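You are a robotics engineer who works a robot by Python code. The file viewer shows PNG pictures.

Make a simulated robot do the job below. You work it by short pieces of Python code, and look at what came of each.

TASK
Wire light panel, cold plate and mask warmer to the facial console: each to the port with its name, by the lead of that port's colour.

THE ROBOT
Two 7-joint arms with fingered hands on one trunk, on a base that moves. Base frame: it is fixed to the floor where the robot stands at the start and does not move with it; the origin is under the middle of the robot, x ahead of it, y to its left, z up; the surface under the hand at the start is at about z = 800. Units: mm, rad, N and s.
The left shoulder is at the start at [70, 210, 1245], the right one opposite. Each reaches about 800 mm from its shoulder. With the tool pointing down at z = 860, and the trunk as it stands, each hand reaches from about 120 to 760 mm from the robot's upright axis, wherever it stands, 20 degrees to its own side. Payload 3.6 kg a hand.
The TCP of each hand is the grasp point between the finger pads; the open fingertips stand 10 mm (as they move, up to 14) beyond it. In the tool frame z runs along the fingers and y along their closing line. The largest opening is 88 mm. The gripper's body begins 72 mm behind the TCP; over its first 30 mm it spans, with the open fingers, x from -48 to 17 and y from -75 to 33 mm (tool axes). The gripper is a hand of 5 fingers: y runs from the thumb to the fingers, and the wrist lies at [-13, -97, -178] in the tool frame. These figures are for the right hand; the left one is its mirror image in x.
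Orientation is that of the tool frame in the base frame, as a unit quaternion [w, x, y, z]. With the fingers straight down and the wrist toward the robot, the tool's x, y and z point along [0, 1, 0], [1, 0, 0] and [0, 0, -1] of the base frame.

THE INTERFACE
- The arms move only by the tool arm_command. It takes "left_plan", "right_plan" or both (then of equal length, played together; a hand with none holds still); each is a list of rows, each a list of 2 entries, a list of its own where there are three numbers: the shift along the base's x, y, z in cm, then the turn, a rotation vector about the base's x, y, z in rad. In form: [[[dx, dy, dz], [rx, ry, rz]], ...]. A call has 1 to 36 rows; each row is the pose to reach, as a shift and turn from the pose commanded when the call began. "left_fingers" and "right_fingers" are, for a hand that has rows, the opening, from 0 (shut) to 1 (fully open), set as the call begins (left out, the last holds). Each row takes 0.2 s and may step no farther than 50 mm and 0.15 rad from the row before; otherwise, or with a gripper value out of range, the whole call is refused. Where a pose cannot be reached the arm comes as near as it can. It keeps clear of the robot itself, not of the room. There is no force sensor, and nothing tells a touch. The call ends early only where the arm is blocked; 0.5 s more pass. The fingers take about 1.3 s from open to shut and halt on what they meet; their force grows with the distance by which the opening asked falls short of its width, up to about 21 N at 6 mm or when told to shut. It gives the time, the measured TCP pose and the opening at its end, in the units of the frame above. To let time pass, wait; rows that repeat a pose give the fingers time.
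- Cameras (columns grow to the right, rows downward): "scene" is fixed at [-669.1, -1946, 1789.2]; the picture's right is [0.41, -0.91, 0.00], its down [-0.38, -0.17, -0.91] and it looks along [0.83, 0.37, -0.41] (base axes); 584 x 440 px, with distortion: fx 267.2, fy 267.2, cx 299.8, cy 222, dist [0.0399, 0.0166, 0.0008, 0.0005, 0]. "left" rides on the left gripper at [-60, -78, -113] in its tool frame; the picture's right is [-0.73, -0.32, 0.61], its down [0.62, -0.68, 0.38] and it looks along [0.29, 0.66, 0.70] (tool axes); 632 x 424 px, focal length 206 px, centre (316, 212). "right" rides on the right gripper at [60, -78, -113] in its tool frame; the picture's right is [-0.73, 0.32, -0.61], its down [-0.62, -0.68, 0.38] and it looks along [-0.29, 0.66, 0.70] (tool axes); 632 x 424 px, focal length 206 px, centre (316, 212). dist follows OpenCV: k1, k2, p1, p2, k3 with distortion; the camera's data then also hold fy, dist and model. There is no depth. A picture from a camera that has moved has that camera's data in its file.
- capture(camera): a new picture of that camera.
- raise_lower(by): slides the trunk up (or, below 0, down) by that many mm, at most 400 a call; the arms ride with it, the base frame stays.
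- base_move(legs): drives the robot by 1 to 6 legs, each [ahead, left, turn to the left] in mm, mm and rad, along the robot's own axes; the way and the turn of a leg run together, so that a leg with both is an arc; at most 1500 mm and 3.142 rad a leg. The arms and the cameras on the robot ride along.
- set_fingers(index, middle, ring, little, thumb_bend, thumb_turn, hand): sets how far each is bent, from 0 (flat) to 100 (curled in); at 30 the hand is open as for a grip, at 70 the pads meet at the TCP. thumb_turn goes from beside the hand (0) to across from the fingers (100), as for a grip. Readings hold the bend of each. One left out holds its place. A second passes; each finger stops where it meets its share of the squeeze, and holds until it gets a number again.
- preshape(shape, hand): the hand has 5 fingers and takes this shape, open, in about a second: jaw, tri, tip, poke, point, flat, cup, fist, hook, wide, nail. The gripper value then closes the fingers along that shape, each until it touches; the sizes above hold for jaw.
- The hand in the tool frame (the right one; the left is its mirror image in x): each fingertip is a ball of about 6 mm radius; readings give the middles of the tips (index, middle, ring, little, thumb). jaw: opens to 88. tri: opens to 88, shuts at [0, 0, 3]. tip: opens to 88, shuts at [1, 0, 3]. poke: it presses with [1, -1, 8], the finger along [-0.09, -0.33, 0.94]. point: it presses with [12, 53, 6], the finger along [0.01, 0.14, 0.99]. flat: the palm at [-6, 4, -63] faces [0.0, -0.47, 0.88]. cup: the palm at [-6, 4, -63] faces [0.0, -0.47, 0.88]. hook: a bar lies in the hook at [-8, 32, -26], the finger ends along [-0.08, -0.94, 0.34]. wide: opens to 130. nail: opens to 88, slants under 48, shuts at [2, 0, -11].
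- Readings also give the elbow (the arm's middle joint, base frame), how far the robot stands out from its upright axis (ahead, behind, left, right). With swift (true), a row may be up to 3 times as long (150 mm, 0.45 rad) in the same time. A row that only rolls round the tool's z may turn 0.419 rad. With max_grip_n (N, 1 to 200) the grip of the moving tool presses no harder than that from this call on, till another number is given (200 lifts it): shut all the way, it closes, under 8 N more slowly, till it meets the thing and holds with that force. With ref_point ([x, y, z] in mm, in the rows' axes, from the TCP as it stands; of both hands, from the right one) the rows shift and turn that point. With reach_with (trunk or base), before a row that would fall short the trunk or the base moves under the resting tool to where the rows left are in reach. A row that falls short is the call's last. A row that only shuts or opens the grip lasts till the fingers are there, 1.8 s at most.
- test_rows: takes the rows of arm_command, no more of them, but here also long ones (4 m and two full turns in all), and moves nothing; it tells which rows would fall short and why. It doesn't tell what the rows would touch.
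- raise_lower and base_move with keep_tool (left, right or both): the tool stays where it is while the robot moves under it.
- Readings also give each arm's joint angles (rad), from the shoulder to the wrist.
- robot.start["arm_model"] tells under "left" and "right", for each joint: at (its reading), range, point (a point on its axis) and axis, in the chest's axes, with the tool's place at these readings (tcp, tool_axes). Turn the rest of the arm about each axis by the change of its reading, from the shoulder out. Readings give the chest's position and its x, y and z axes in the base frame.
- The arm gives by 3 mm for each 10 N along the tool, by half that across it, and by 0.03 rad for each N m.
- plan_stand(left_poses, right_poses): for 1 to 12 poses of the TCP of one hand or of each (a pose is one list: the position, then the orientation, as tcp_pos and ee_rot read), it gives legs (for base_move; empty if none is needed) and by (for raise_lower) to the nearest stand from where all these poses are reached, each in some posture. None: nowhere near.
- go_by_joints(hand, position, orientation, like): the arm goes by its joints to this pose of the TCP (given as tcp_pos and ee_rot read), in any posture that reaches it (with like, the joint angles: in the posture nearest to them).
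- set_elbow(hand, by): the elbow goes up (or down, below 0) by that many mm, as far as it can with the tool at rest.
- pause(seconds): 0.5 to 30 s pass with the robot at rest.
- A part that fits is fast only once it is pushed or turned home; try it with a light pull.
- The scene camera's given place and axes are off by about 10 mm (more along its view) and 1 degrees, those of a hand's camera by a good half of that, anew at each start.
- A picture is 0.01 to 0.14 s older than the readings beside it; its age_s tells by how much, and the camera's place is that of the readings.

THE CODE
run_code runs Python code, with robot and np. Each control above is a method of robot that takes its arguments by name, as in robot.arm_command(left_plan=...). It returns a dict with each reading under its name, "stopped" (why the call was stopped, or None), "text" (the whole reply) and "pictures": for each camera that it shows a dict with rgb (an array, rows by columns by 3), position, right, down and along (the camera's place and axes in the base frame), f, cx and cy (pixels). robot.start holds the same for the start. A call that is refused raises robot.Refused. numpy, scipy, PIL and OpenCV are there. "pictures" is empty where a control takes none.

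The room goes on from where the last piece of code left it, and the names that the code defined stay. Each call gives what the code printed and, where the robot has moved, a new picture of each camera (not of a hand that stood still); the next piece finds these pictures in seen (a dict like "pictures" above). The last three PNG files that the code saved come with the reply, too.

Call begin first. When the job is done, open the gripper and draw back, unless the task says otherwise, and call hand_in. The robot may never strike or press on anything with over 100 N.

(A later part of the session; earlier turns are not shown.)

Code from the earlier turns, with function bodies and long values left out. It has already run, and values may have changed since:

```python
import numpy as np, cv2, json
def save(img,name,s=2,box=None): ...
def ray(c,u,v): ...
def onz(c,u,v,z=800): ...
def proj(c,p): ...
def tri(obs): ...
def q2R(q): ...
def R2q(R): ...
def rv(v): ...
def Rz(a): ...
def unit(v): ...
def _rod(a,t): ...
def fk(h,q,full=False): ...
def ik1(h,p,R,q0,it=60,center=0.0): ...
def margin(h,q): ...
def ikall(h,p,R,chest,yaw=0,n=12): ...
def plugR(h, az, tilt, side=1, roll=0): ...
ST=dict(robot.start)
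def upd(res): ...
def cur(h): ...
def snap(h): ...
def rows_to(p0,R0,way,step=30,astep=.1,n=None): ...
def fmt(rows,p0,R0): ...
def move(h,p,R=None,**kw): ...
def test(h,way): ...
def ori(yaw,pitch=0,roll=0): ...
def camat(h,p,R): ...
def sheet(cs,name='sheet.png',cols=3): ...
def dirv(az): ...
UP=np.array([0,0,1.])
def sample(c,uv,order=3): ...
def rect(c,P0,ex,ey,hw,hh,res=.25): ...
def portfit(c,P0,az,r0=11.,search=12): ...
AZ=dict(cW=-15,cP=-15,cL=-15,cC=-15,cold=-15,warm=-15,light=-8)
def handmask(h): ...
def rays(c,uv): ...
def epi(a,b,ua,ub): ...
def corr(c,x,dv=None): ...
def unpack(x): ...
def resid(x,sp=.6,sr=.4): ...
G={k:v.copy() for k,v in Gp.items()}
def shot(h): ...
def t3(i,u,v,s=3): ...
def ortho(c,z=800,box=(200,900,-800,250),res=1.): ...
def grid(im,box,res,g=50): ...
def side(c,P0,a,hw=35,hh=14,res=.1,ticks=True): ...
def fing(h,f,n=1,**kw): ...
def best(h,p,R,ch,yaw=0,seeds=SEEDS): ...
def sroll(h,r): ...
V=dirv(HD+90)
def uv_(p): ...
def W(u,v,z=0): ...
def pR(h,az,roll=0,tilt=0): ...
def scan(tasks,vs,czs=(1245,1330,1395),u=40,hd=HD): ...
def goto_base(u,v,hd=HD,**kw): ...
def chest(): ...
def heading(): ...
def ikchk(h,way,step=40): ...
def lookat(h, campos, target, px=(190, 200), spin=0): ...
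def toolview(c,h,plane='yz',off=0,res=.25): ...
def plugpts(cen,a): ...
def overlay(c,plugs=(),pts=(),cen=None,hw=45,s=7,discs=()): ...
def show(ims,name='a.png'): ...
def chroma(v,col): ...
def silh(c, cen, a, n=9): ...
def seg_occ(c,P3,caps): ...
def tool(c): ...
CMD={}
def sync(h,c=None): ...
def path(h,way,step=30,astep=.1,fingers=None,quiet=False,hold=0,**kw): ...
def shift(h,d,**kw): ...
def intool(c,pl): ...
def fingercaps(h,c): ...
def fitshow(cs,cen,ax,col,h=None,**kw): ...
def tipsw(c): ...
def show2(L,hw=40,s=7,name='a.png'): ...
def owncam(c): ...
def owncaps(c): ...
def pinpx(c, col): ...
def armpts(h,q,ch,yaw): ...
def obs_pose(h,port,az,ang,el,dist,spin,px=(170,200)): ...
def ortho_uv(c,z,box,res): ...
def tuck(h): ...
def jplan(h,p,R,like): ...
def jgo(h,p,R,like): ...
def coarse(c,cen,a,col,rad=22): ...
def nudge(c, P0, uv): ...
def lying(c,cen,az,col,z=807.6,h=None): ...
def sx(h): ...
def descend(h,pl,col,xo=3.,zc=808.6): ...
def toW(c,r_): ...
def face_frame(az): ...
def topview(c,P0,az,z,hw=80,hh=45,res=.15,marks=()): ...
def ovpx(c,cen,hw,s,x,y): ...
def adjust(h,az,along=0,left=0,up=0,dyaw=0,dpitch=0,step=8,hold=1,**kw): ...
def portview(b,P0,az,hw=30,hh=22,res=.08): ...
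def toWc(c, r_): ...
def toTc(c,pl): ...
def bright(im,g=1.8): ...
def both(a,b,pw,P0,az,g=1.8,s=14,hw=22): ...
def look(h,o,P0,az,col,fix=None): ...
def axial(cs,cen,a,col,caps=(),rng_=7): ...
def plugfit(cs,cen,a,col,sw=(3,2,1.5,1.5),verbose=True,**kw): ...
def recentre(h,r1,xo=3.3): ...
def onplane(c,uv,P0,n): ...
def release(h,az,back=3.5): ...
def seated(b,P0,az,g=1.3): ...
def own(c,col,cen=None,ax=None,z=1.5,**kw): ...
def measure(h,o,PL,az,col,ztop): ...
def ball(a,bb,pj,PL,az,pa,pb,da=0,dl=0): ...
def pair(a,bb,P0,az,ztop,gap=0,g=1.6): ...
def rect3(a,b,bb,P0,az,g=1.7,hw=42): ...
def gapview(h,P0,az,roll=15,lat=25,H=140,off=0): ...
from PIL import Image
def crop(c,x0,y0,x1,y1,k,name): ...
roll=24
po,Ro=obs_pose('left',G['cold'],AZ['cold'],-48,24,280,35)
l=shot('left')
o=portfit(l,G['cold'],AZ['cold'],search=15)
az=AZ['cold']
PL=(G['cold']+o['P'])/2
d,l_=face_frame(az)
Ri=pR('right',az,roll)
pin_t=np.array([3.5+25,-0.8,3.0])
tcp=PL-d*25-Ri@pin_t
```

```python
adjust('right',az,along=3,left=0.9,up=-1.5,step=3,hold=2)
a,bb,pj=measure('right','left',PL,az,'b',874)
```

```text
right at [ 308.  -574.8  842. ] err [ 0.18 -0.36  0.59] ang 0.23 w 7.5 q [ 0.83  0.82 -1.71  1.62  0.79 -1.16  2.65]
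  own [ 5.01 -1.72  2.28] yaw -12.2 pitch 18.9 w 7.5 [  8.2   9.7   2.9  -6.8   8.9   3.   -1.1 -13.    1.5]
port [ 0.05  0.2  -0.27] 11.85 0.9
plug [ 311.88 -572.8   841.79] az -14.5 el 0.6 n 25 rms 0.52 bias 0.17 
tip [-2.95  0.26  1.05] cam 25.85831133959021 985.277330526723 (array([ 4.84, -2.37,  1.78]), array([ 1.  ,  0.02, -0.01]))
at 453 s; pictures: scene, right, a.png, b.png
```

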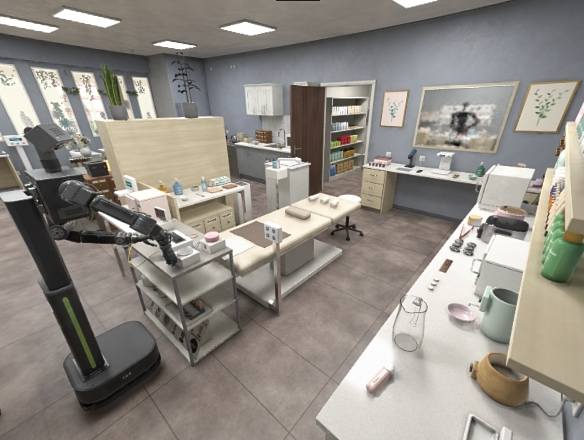

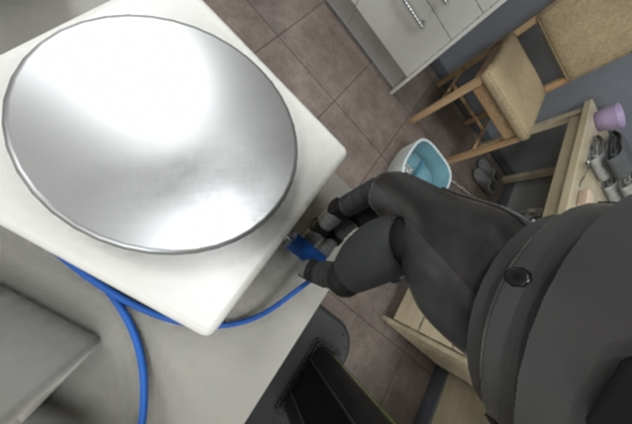

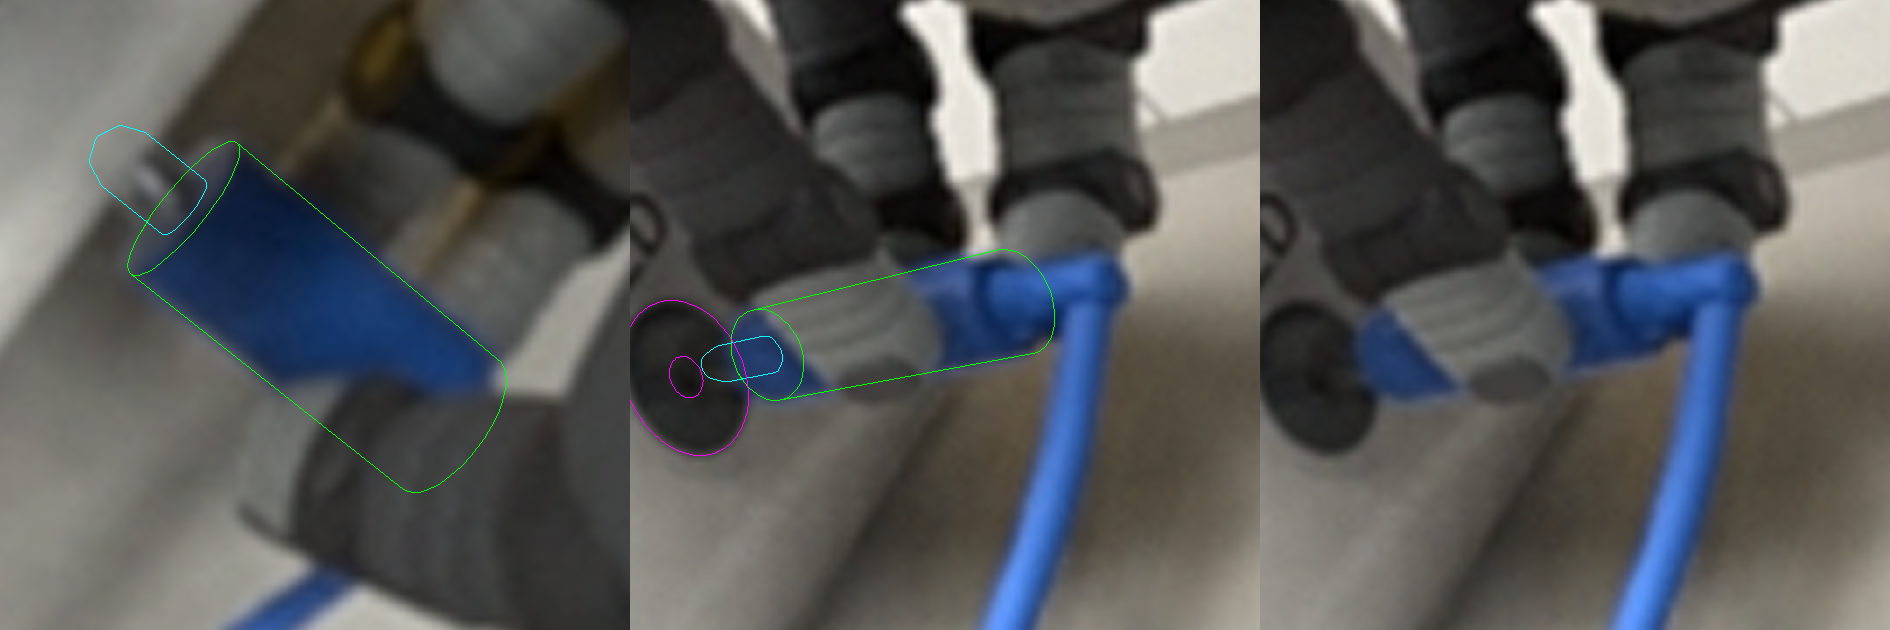

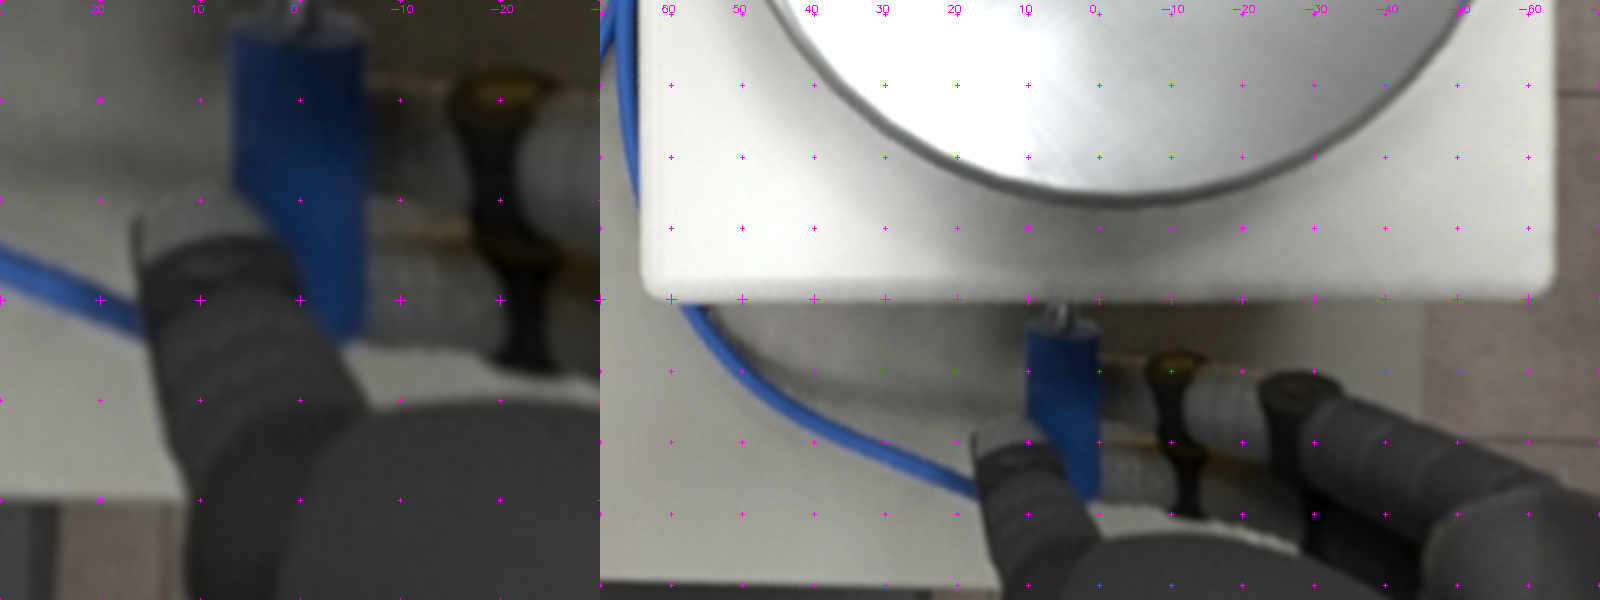

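```python
adjust('right',az,along=1.0,up=-0.9,step=3,hold=2)
adjust('right',az,along=4.5,step=1.5,hold=2)
a,bb,pj=measure('right','left',PL,az,'b',874)
```

```text
right at [ 307.5 -573.6  840.7] err [-1.29  1.08  0.19] ang 0.23 w 7.5 q [ 0.83  0.82 -1.71  1.61  0.79 -1.15  2.65]
right at [ 313. -573.  841.] err [-0.16  2.77  0.49] ang 0.34 w 7.2 q [ 0.83  0.81 -1.7   1.59  0.8  -1.15  2.63]
  own [ 0.5  -2.48  2.  ] yaw 7.0 pitch -3.2 w 7.2 [  6.6   8.5   2.7  -8.6   7.6   3.2  -0.1 -10.3   2.1]
port [-0.1  -0.41 -0.52] 12.16 1.16
plug [ 312.27 -570.87  840.8 ] az -19.1 el -0.9 n 19 rms 0.25 bias 0.28 
tip [-3.13  0.22 -0.56] cam 30.27087994668847 984.6783285013178 (array([ 0.33, -2.54,  2.24]), array([ 0.99,  0.1 , -0.02]))
at 456 s; pictures: scene, right, a.png, b.png
```

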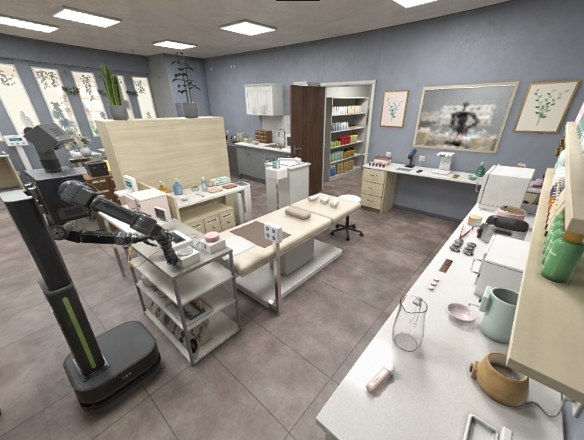

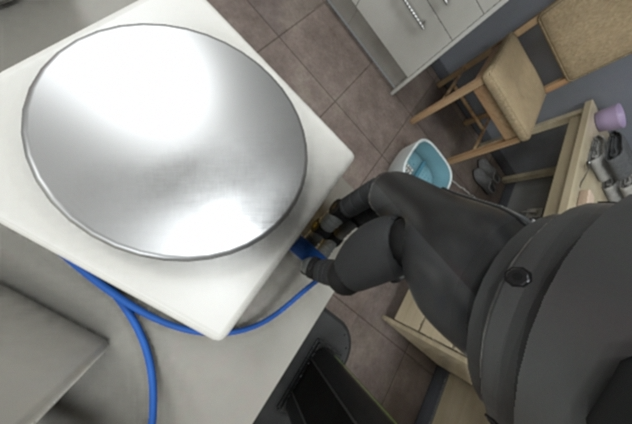

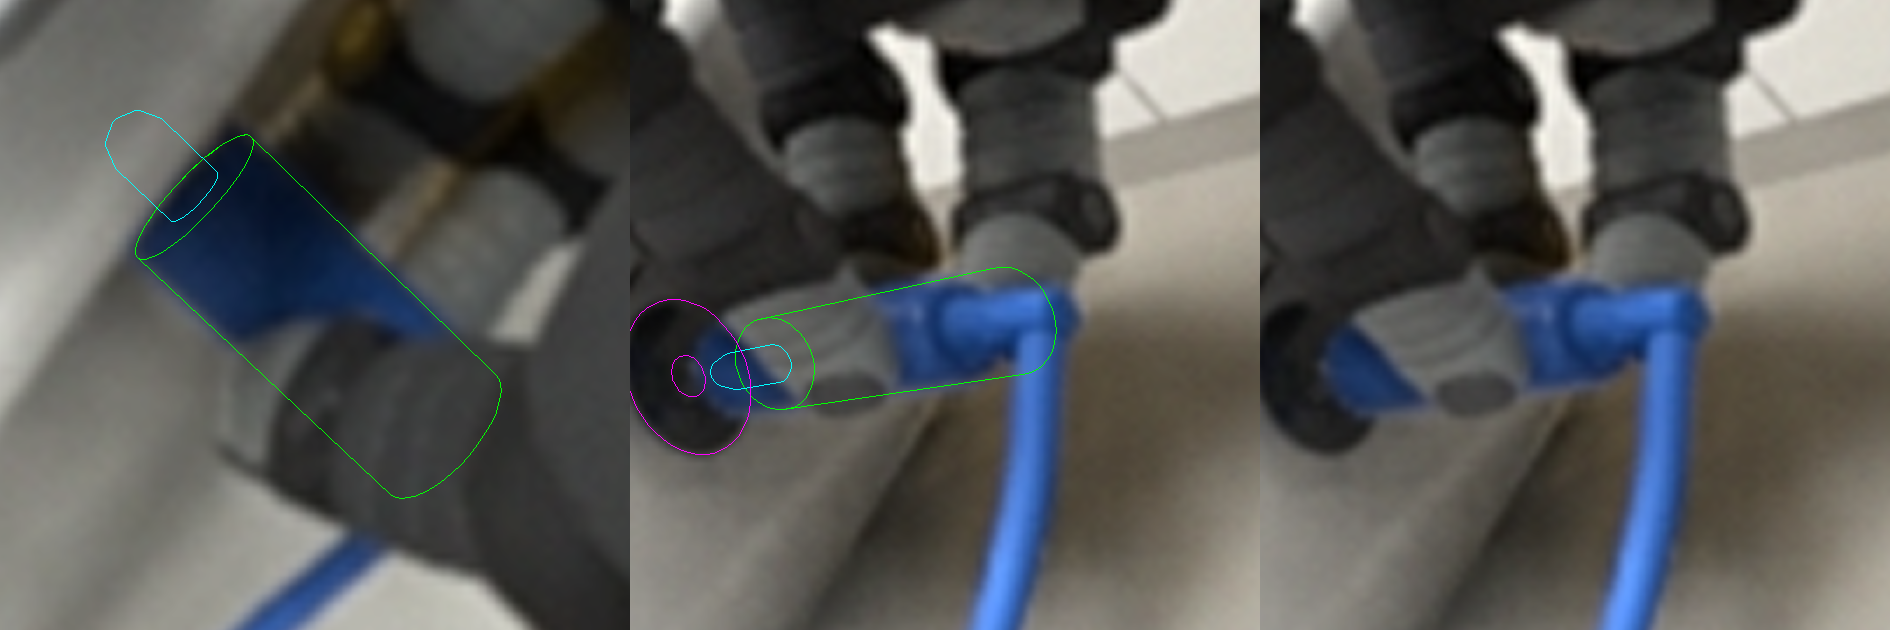

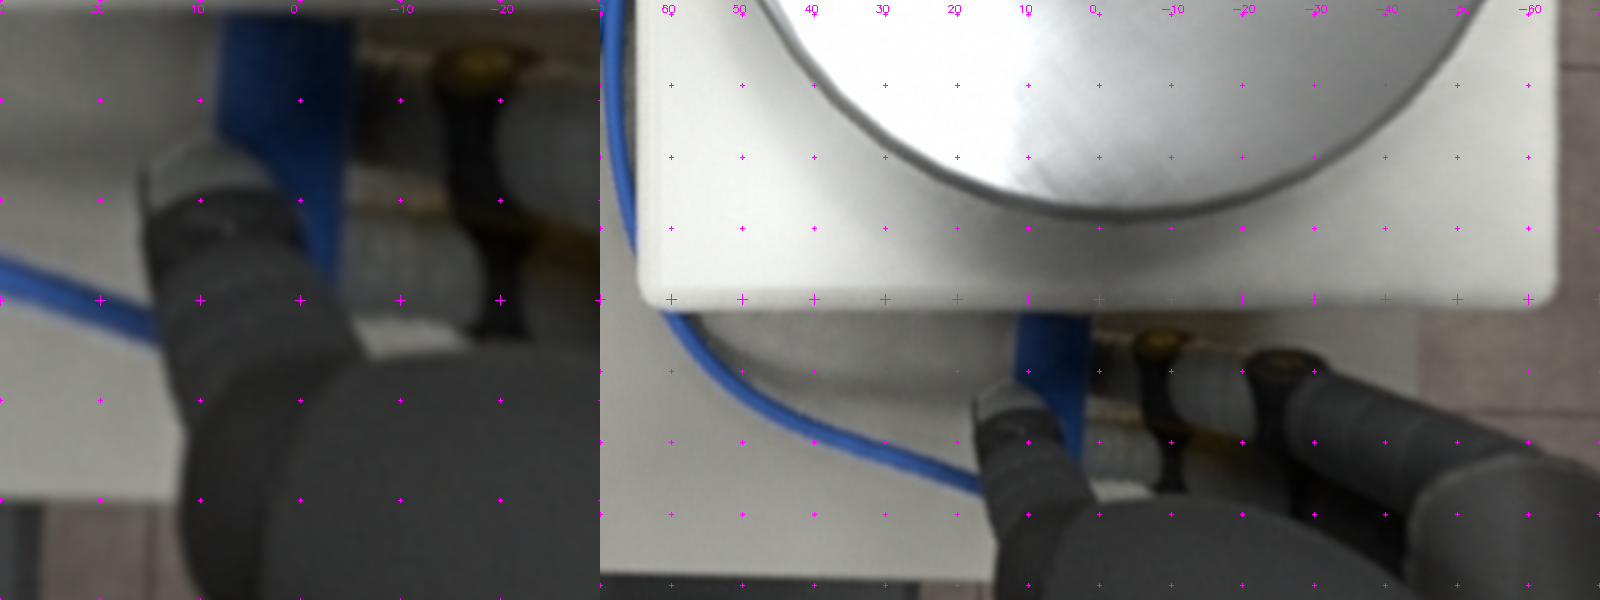

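```python
def ocrop(bb,P0,hw=28,s=8,g=1.5):
    u,v=proj(bb,P0)[:2] if np.ndim(proj(bb,P0))==1 else proj(bb,P0)[0][:2]
    im=Image.fromarray(bb['rgb']).transform((2*hw*s,int(1.4*hw*s)),Image.AFFINE,(1/s,0,u-hw*0.55,0,1/s,v-hw*0.8),Image.BICUBIC)
    A=np.asarray(im).astype(float)/255
    return (255*A**(1/g)).astype(np.uint8)
ims=[ocrop(bb,PL)]
adjust('right',az,along=1.0,left=-1.2,step=1.5,hold=1,max_grip_n=16)
ims.append(ocrop(shot('left'),PL)); print(ST['right_fingertips'])
for i in range(2):
    adjust('right',az,along=1.5,step=1.5,hold=1)
    ims.append(ocrop(shot('left'),PL)); print(ST['right_fingertips'], (cur('right')[0]-PL)@d)
show(ims)
```

```text
right at [ 313.1 -576.4  840.4] err [-0.74  0.78 -0.11] ang 0.34 w 5.3 q [ 0.83  0.81 -1.7   1.59  0.8  -1.15  2.63]
[[6.6, 8.5, 2.7], [-7.1, 6.2, 2.2], [-20.1, -4.1, -55.0], [-30.8, -3.8, -58.8], [-1.1, -9.5, 2.5]]
right at [ 314.2 -575.5  840.6] err [-1.09  2.04  0.09] ang 0.25 w 5.2 q [ 0.83  0.81 -1.7   1.58  0.81 -1.15  2.63]
[[6.6, 8.5, 2.7], [-7.1, 6.2, 2.2], [-20.1, -4.1, -55.0], [-30.8, -3.8, -58.8], [-1.1, -9.5, 2.5]] -25.0449224418983
right at [ 315.6 -577.3  839.7] err [-1.15  0.61 -0.81] ang 0.25 w 5.4 q [ 0.83  0.8  -1.7   1.57  0.81 -1.15  2.62]
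[[6.6, 8.5, 2.7], [-7.1, 6.2, 2.2], [-20.1, -4.1, -55.0], [-30.8, -3.8, -58.8], [-1.6, -8.9, 2.1]] -23.251049013032482
at 459 s; pictures: scene, a.png
```

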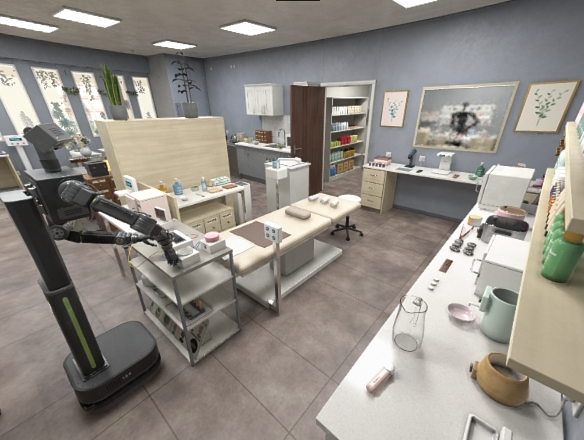

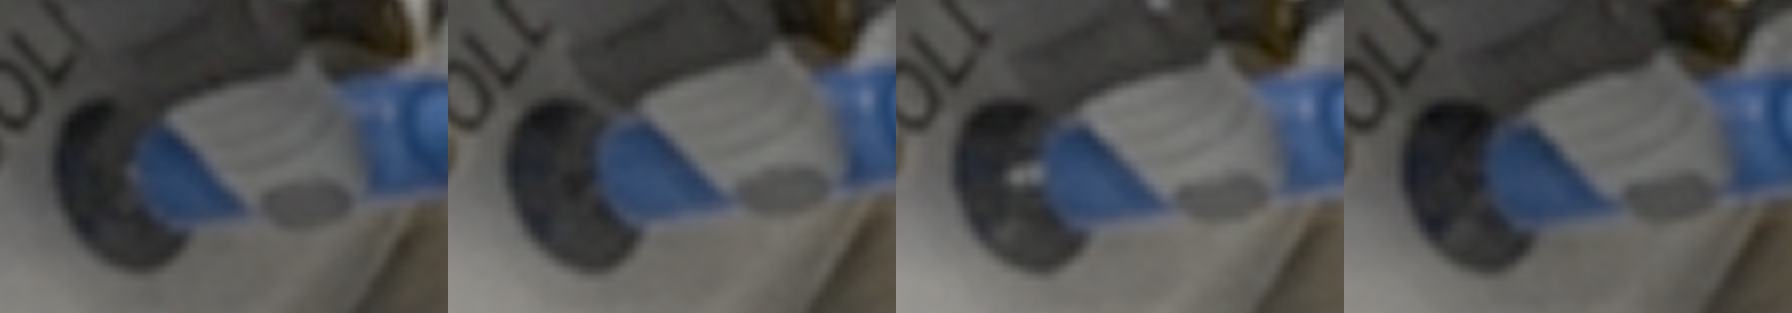

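```python
a,bb,pj=measure('right','left',PL,az,'b',874)
crop(bb,430,150,570,250,10,'c.png')
```

```text
own [-4.11 -2.05  2.21] yaw 4.1 pitch -7.8 w 5.4 [ 6.6  8.5  2.7 -7.1  6.2  2.2 -1.6 -8.9  2.1]
port [ 0.01  0.02 -0.43] 11.91 1.44
plug [ 311.55 -573.8   838.66] az -15.0 el -0.7 n 18 rms 0.60 bias 0.31 
tip [-3.03 -1.03 -2.63] cam 34.45622018247987 982.8777576971164 (array([-3.59, -2.15,  2.54]), array([1.  , 0.03, 0.01]))
at 459 s; pictures: a.png, b.png, c.png
```

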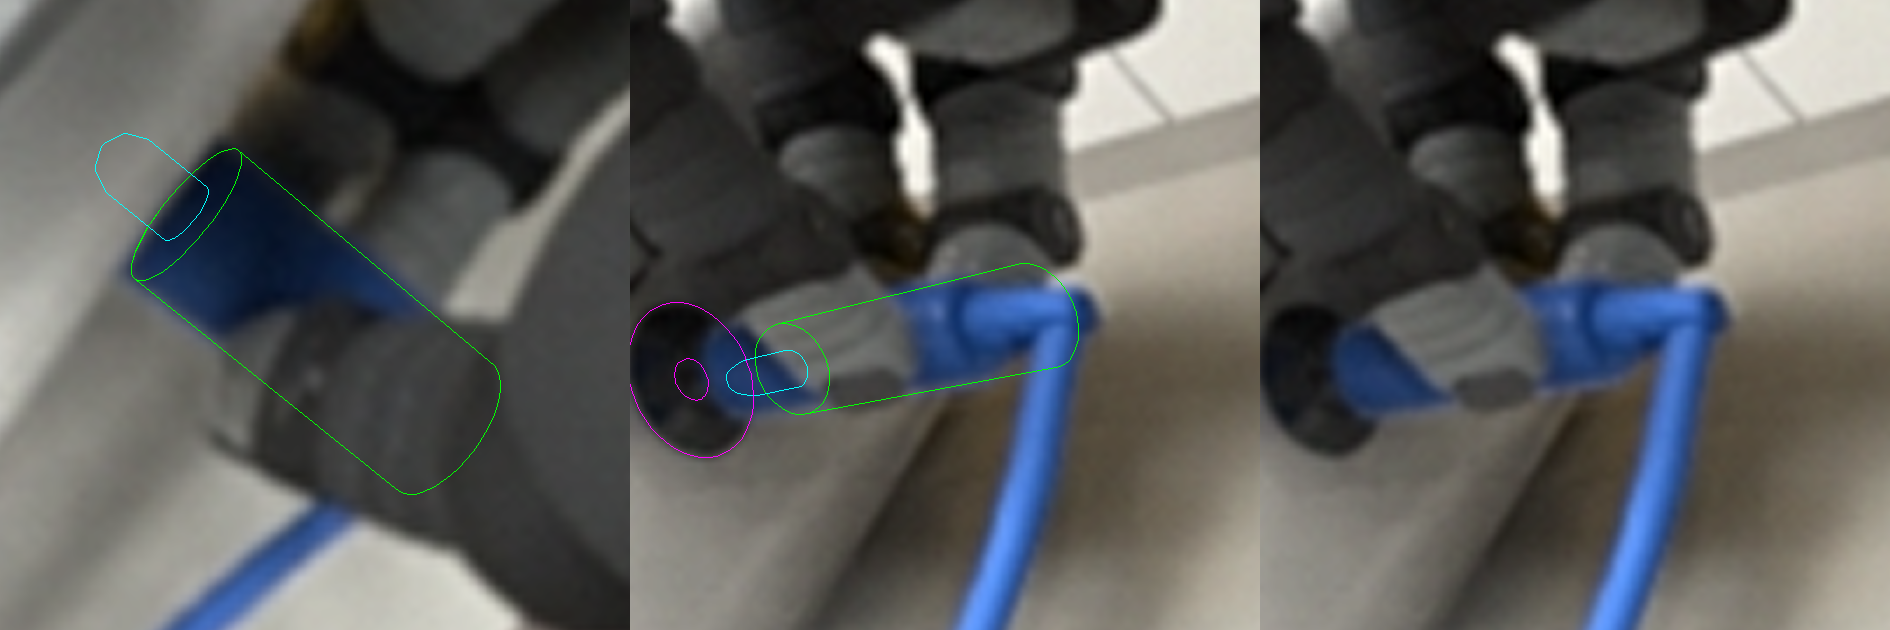

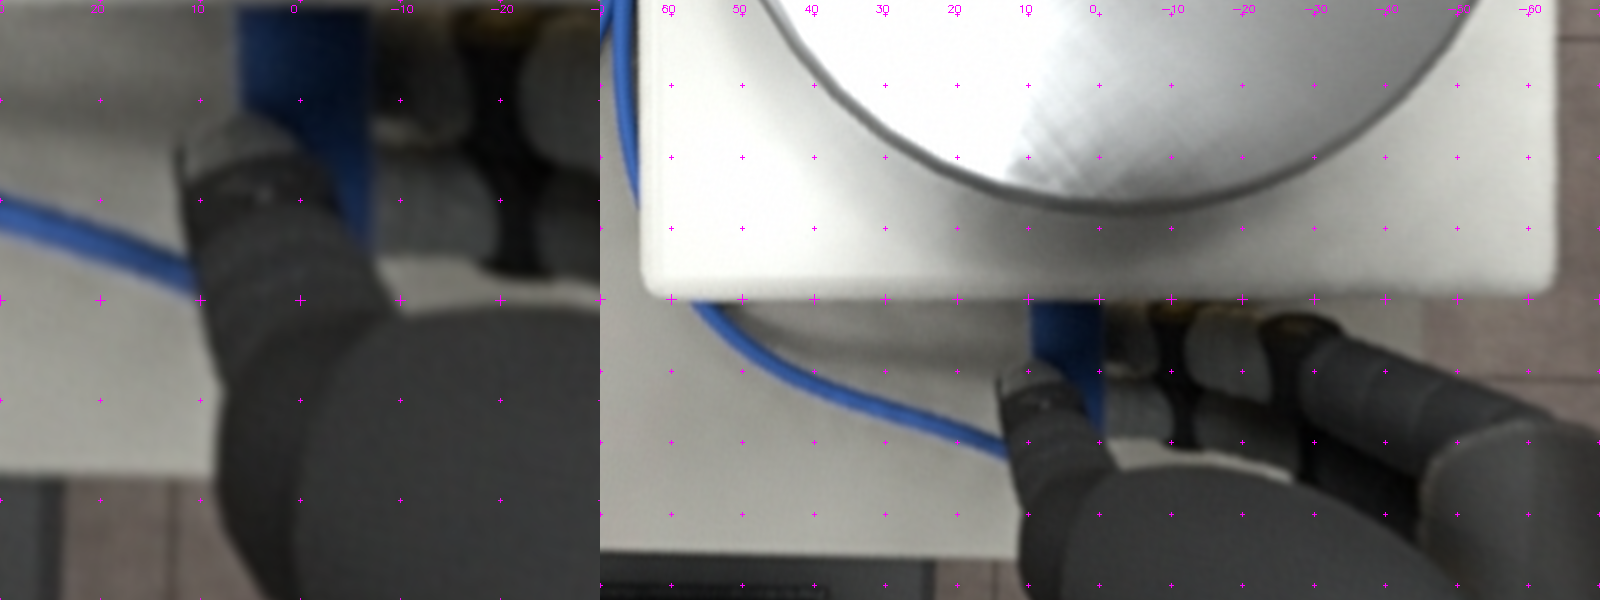

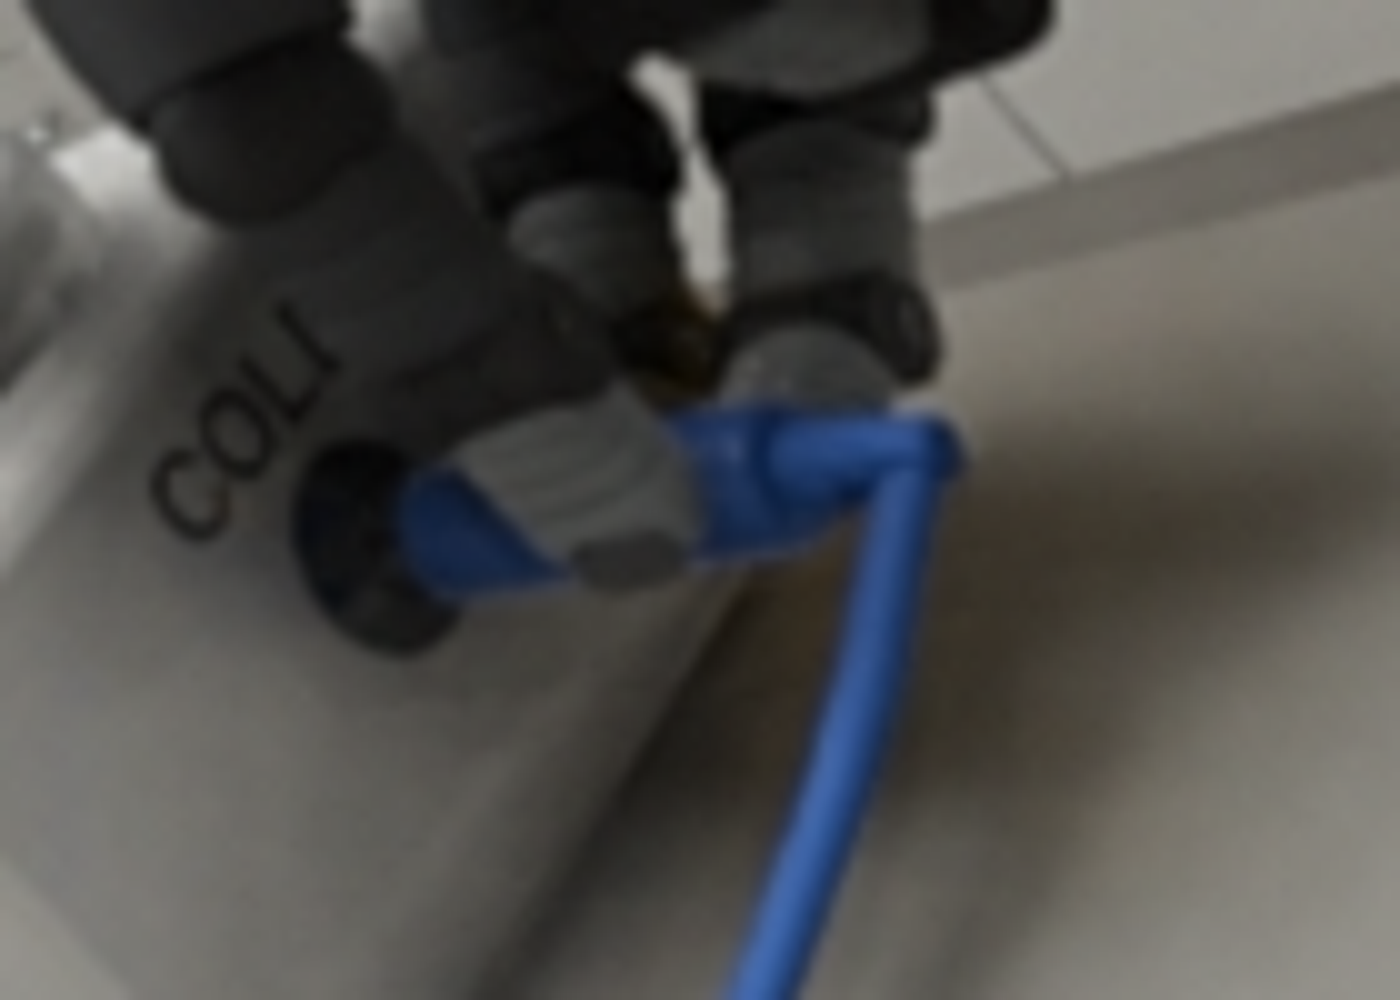

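```python
def gaps(bb,P0,az,gs=(10,8,6,4,0),g=1.5,hw=22,s=8):
    d,l_=face_frame(az)
    b2=dict(bb); b2['rgb']=(255*(bb['rgb']/255.)**(1/g)).astype(np.uint8)
    return [overlay(b2,plugs=[(P0-d*(gp+15),d)],cen=P0-d*10,hw=hw,s=s) for gp in gs]
P0=portfit(bb,PL,az)['P']; print(P0-PL)
try:
    ims=gaps(bb,PL+np.array([0,0,-0.35]),az)
    show(ims)
except Exception as e: print(e)
```

```text
[ 0.  0. -0.]
at 459 s; pictures: a.png
```

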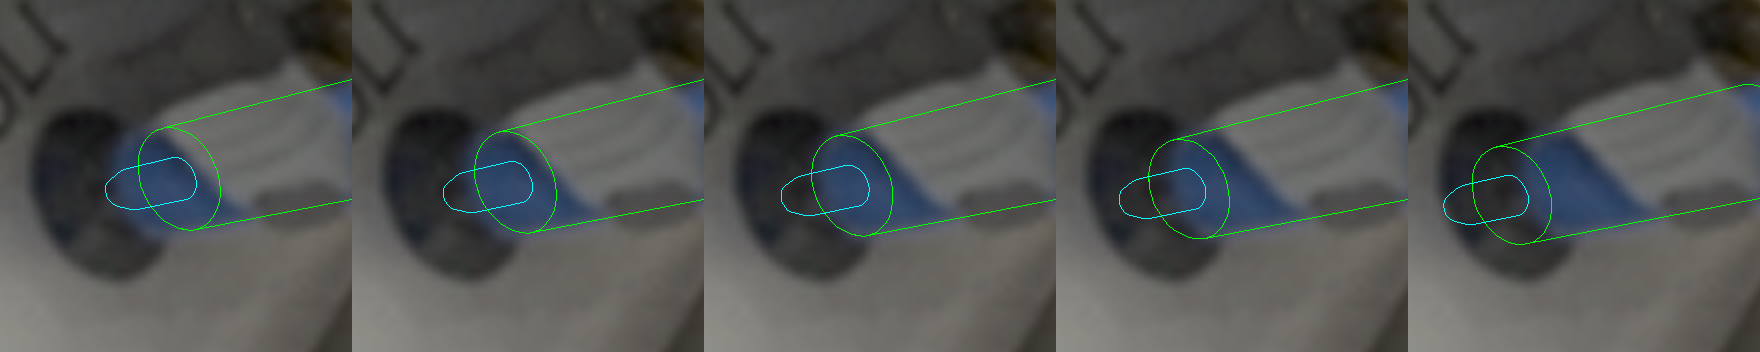

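```python
ims=[ocrop(bb,PL)]
for i in range(3):
    adjust('right',az,along=1.5,up=0.3 if i==0 else 0,step=1.5,hold=1)
    ims.append(ocrop(shot('left'),PL)); print(ST['right_fingertips'], (cur('right')[0]-PL)@d,(CMD['right'][0]-PL)@d)
show(ims)
```

```text
right at [ 316.4 -578.5  839.9] err [-1.8  -0.23 -0.91] ang 0.34 w 5.2 q [ 0.83  0.8  -1.7   1.57  0.81 -1.15  2.62]
[[6.6, 8.5, 2.7], [-7.1, 6.1, 2.1], [-20.1, -4.1, -55.0], [-30.8, -3.8, -58.8], [-1.4, -8.8, 1.7]] -22.184506157292116 -20.490655390503235
right at [ 316.2 -576.5  840.7] err [-3.46  2.13 -0.11] ang 0.39 w 5.5 q [ 0.83  0.8  -1.7   1.57  0.81 -1.15  2.62]
[[6.6, 8.5, 2.7], [-7.1, 6.1, 2.1], [-20.1, -4.1, -55.0], [-30.8, -3.8, -58.8], [-1.4, -8.8, 1.7]] -22.862409093746642 -18.990655390503225
right at [ 318.4 -576.7  839.9] err [-2.71  2.29 -0.91] ang 0.45 w 5.2 q [ 0.83  0.8  -1.69  1.56  0.81 -1.15  2.61]
[[8.1, 7.6, 2.2], [-7.1, 6.1, 2.1], [-20.1, -4.1, -55.0], [-30.8, -3.8, -58.8], [-1.2, -8.4, 2.0]] -20.679374116819517 -17.490655390503214
at 462 s; pictures: scene, a.png
```

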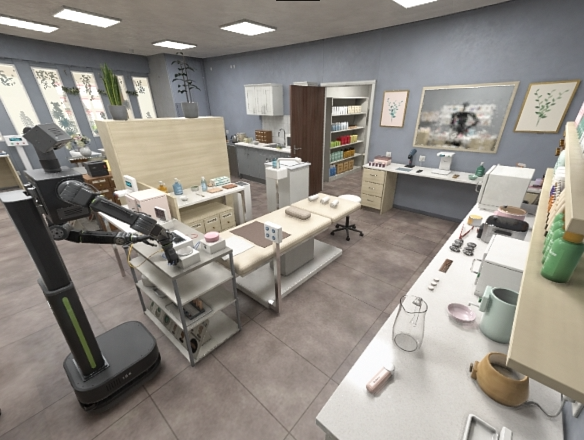

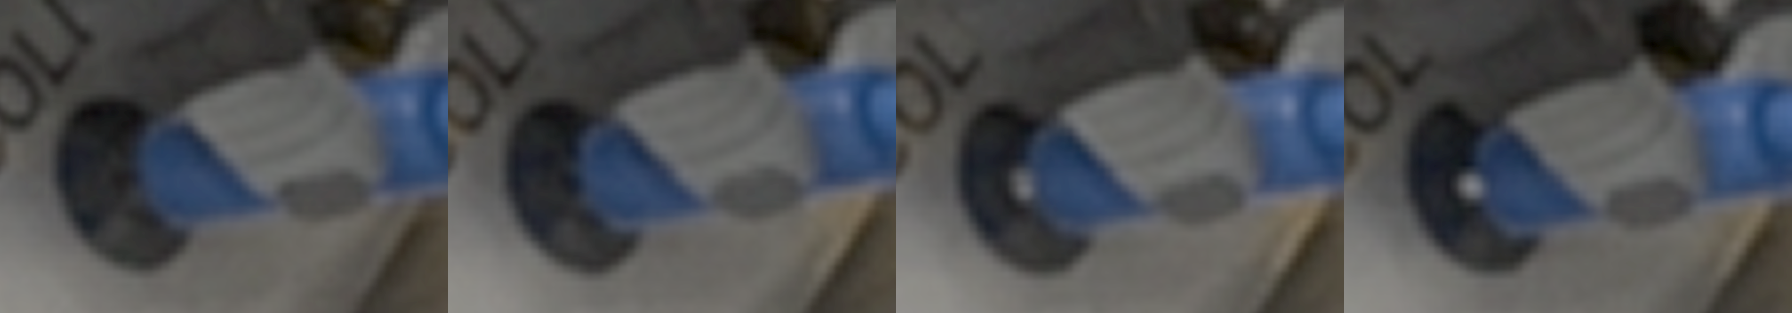

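```python
ims=[]
for i in range(3):
    adjust('right',az,along=1.5,step=1.5,hold=1)
    ims.append(ocrop(shot('left'),PL)); print(ST['right_fingertips'], (cur('right')[0]-PL)@d,(CMD['right'][0]-PL)@d)
show(ims)
```

```text
right at [ 318.1 -578.2  840.7] err [-4.47  1.16 -0.11] ang 0.45 w 4.7 q [ 0.83  0.79 -1.69  1.55  0.82 -1.15  2.6 ]
[[9.0, 7.3, 3.1], [-7.1, 6.1, 2.1], [-20.1, -4.1, -55.0], [-30.8, -3.8, -58.8], [-0.7, -8.9, 2.2]] -20.607579991302767 -15.9906553905032
right at [ 318.3 -578.3  841. ] err [-5.73  1.42  0.19] ang 0.71 w 4.6 q [ 0.83  0.79 -1.69  1.55  0.82 -1.15  2.6 ]
[[9.2, 7.8, 2.7], [-7.1, 6.1, 2.1], [-20.1, -4.1, -55.0], [-30.8, -3.8, -58.8], [-0.7, -8.9, 2.2]] -20.389328656487635 -14.49065539050319
right at [ 318.7 -576.9  839.8] err [-6.78  3.18 -1.01] ang 0.71 w 4.8 q [ 0.83  0.79 -1.69  1.55  0.82 -1.15  2.6 ]
[[8.9, 7.4, 2.8], [-7.1, 6.1, 2.1], [-20.1, -4.1, -55.0], [-30.8, -3.8, -58.8], [-0.7, -8.9, 2.2]] -20.33990101981679 -12.990655390503177
at 464 s; pictures: scene, a.png
```

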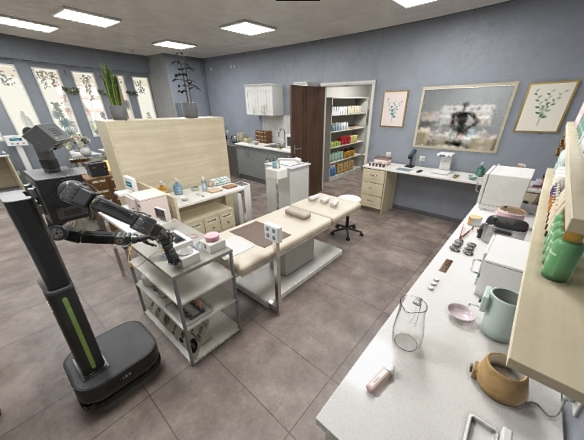

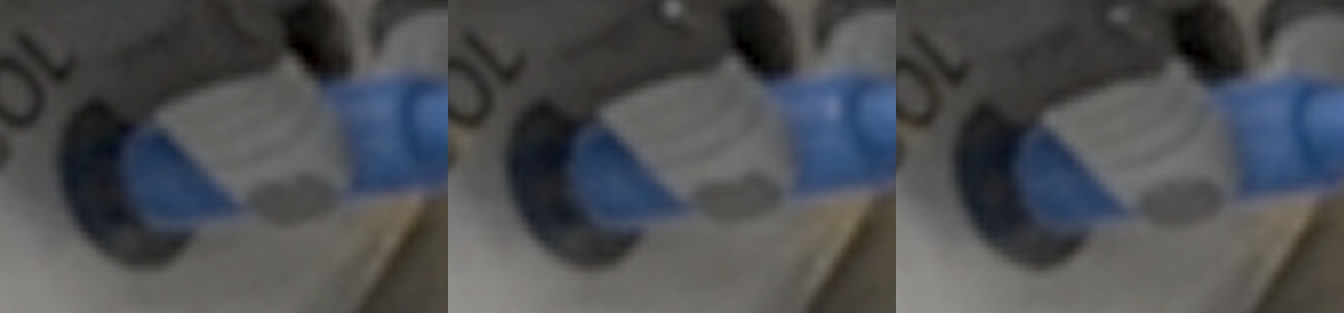

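```python
ims=[]
for i in range(2):
    adjust('right',az,along=1.5,step=1.5,hold=1)
    ims.append(ocrop(shot('left'),PL)); print(ST['right_fingertips'], (cur('right')[0]-PL)@d,(CMD['right'][0]-PL)@d)
show(ims)
c=shot('right'); bb=shot('left')
crop(c,240,170,380,310,7,'b.png');crop(bb,430,130,570,250,8,'c.png')
```

```text
right at [ 320.2 -578.3  839.8] err [-6.74  2.15 -1.01] ang 0.58 w 4.0 q [ 0.83  0.79 -1.69  1.54  0.83 -1.15  2.59]
[[8.6, 6.9, 3.5], [-7.8, 5.3, 2.7], [-20.1, -4.1, -55.0], [-30.8, -3.8, -58.8], [-0.6, -8.6, 2.0]] -18.545766776563262 -11.490655390503164
right at [ 323.2 -579.9  841.2] err [-5.19  0.91  0.39] ang 0.58 w 4.0 q [ 0.84  0.79 -1.69  1.54  0.83 -1.15  2.59]
[[8.6, 6.9, 3.5], [-7.8, 5.3, 2.7], [-20.1, -4.1, -55.0], [-30.8, -3.8, -58.8], [0.2, -10.1, 1.5]] -15.2478045647758 -9.990655390503152
at 465 s; pictures: scene, right, a.png, b.png, c.png
```

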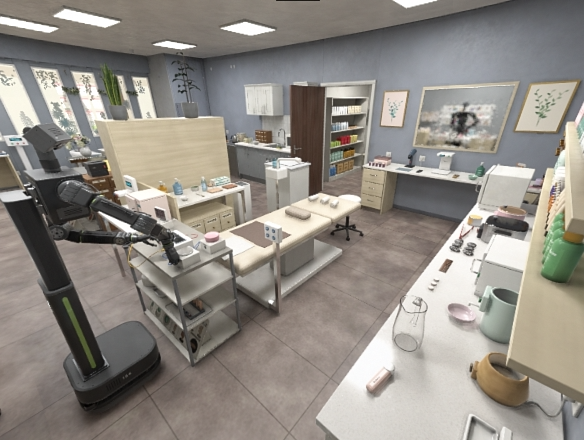

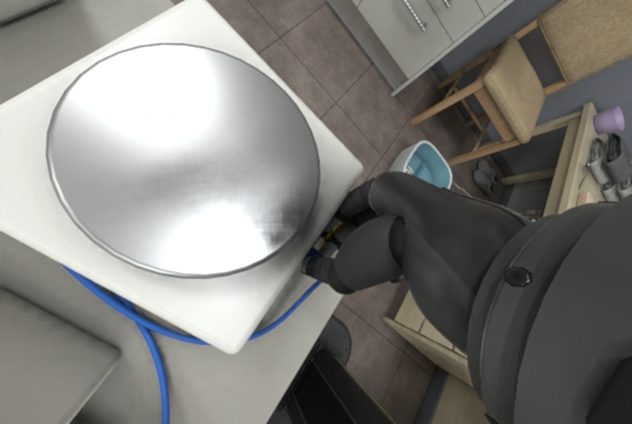

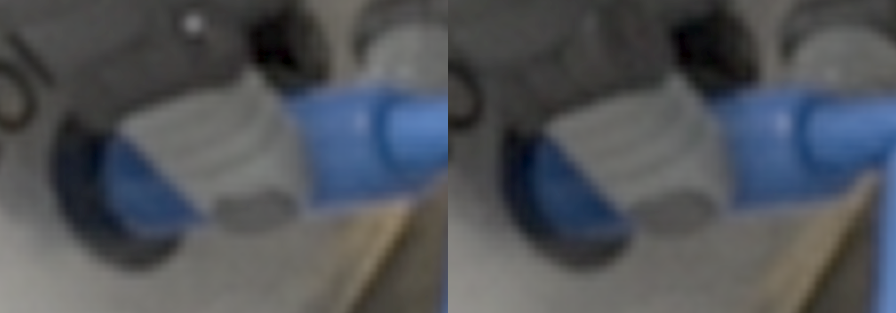

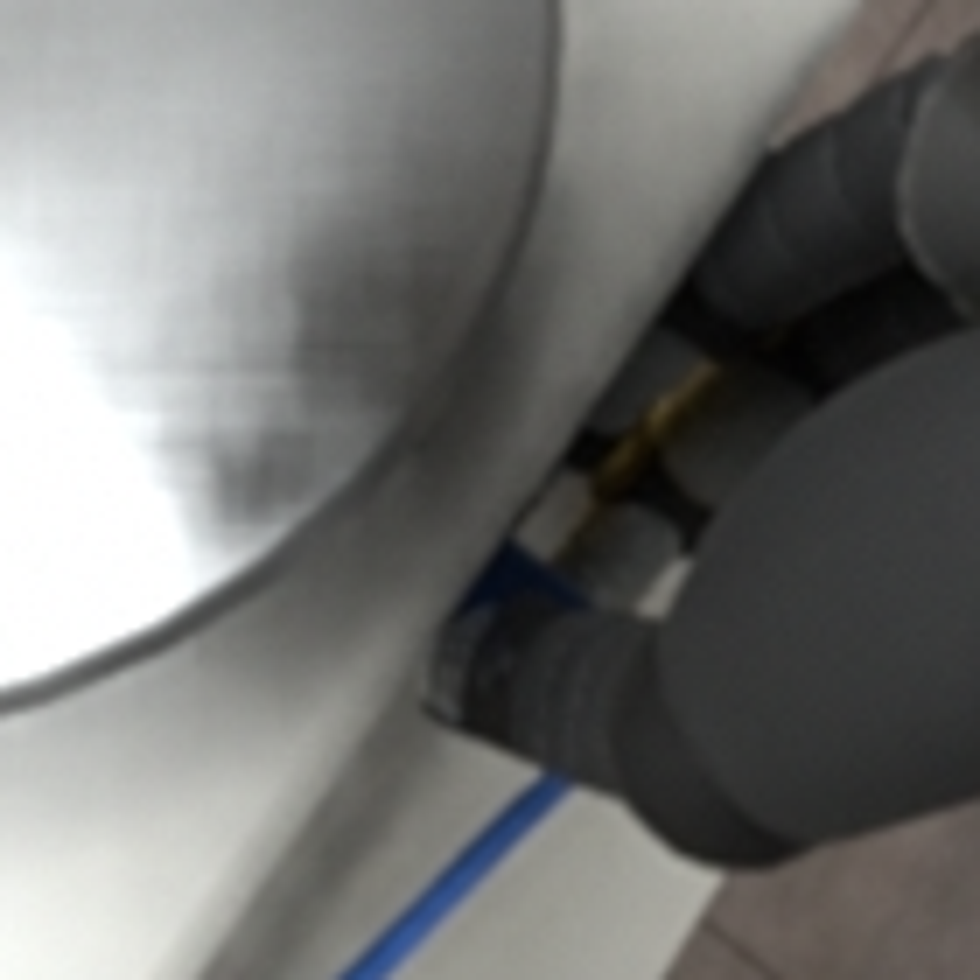

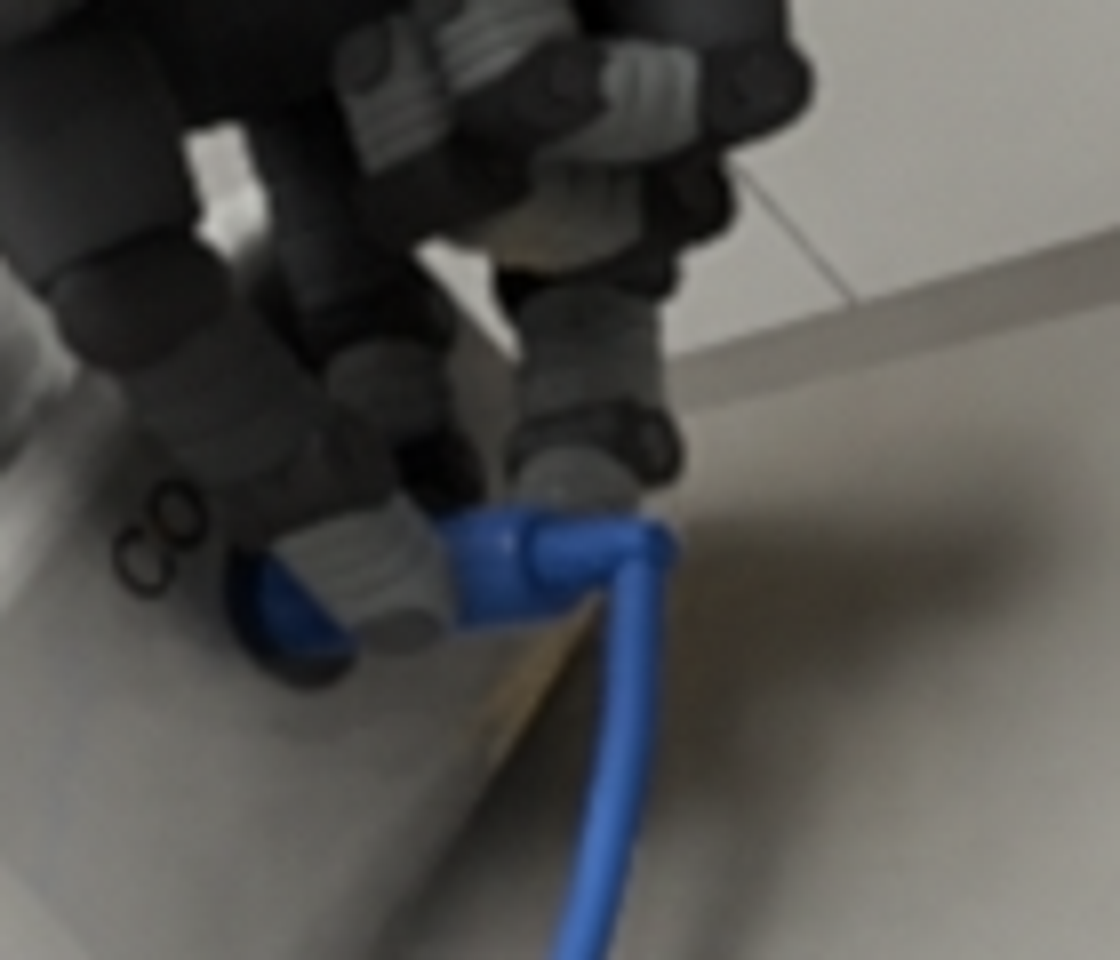

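```python
release('right',az,back=3.5)
print(uv_(cur('right')[0]),ST['right_width'])
bb=shot('left'); crop(bb,430,130,570,250,8,'c.png')
```

```text
right at [ 297.7 -590.8  881.8] err [ 1.93  0.74 -0.12] ang 0.18 w 25.8 q [ 0.88  0.94 -1.69  1.77  0.81 -1.21  2.63]
[ 437.01 -496.68  881.8 ] 25.8
at 469 s; pictures: scene, right, c.png
```

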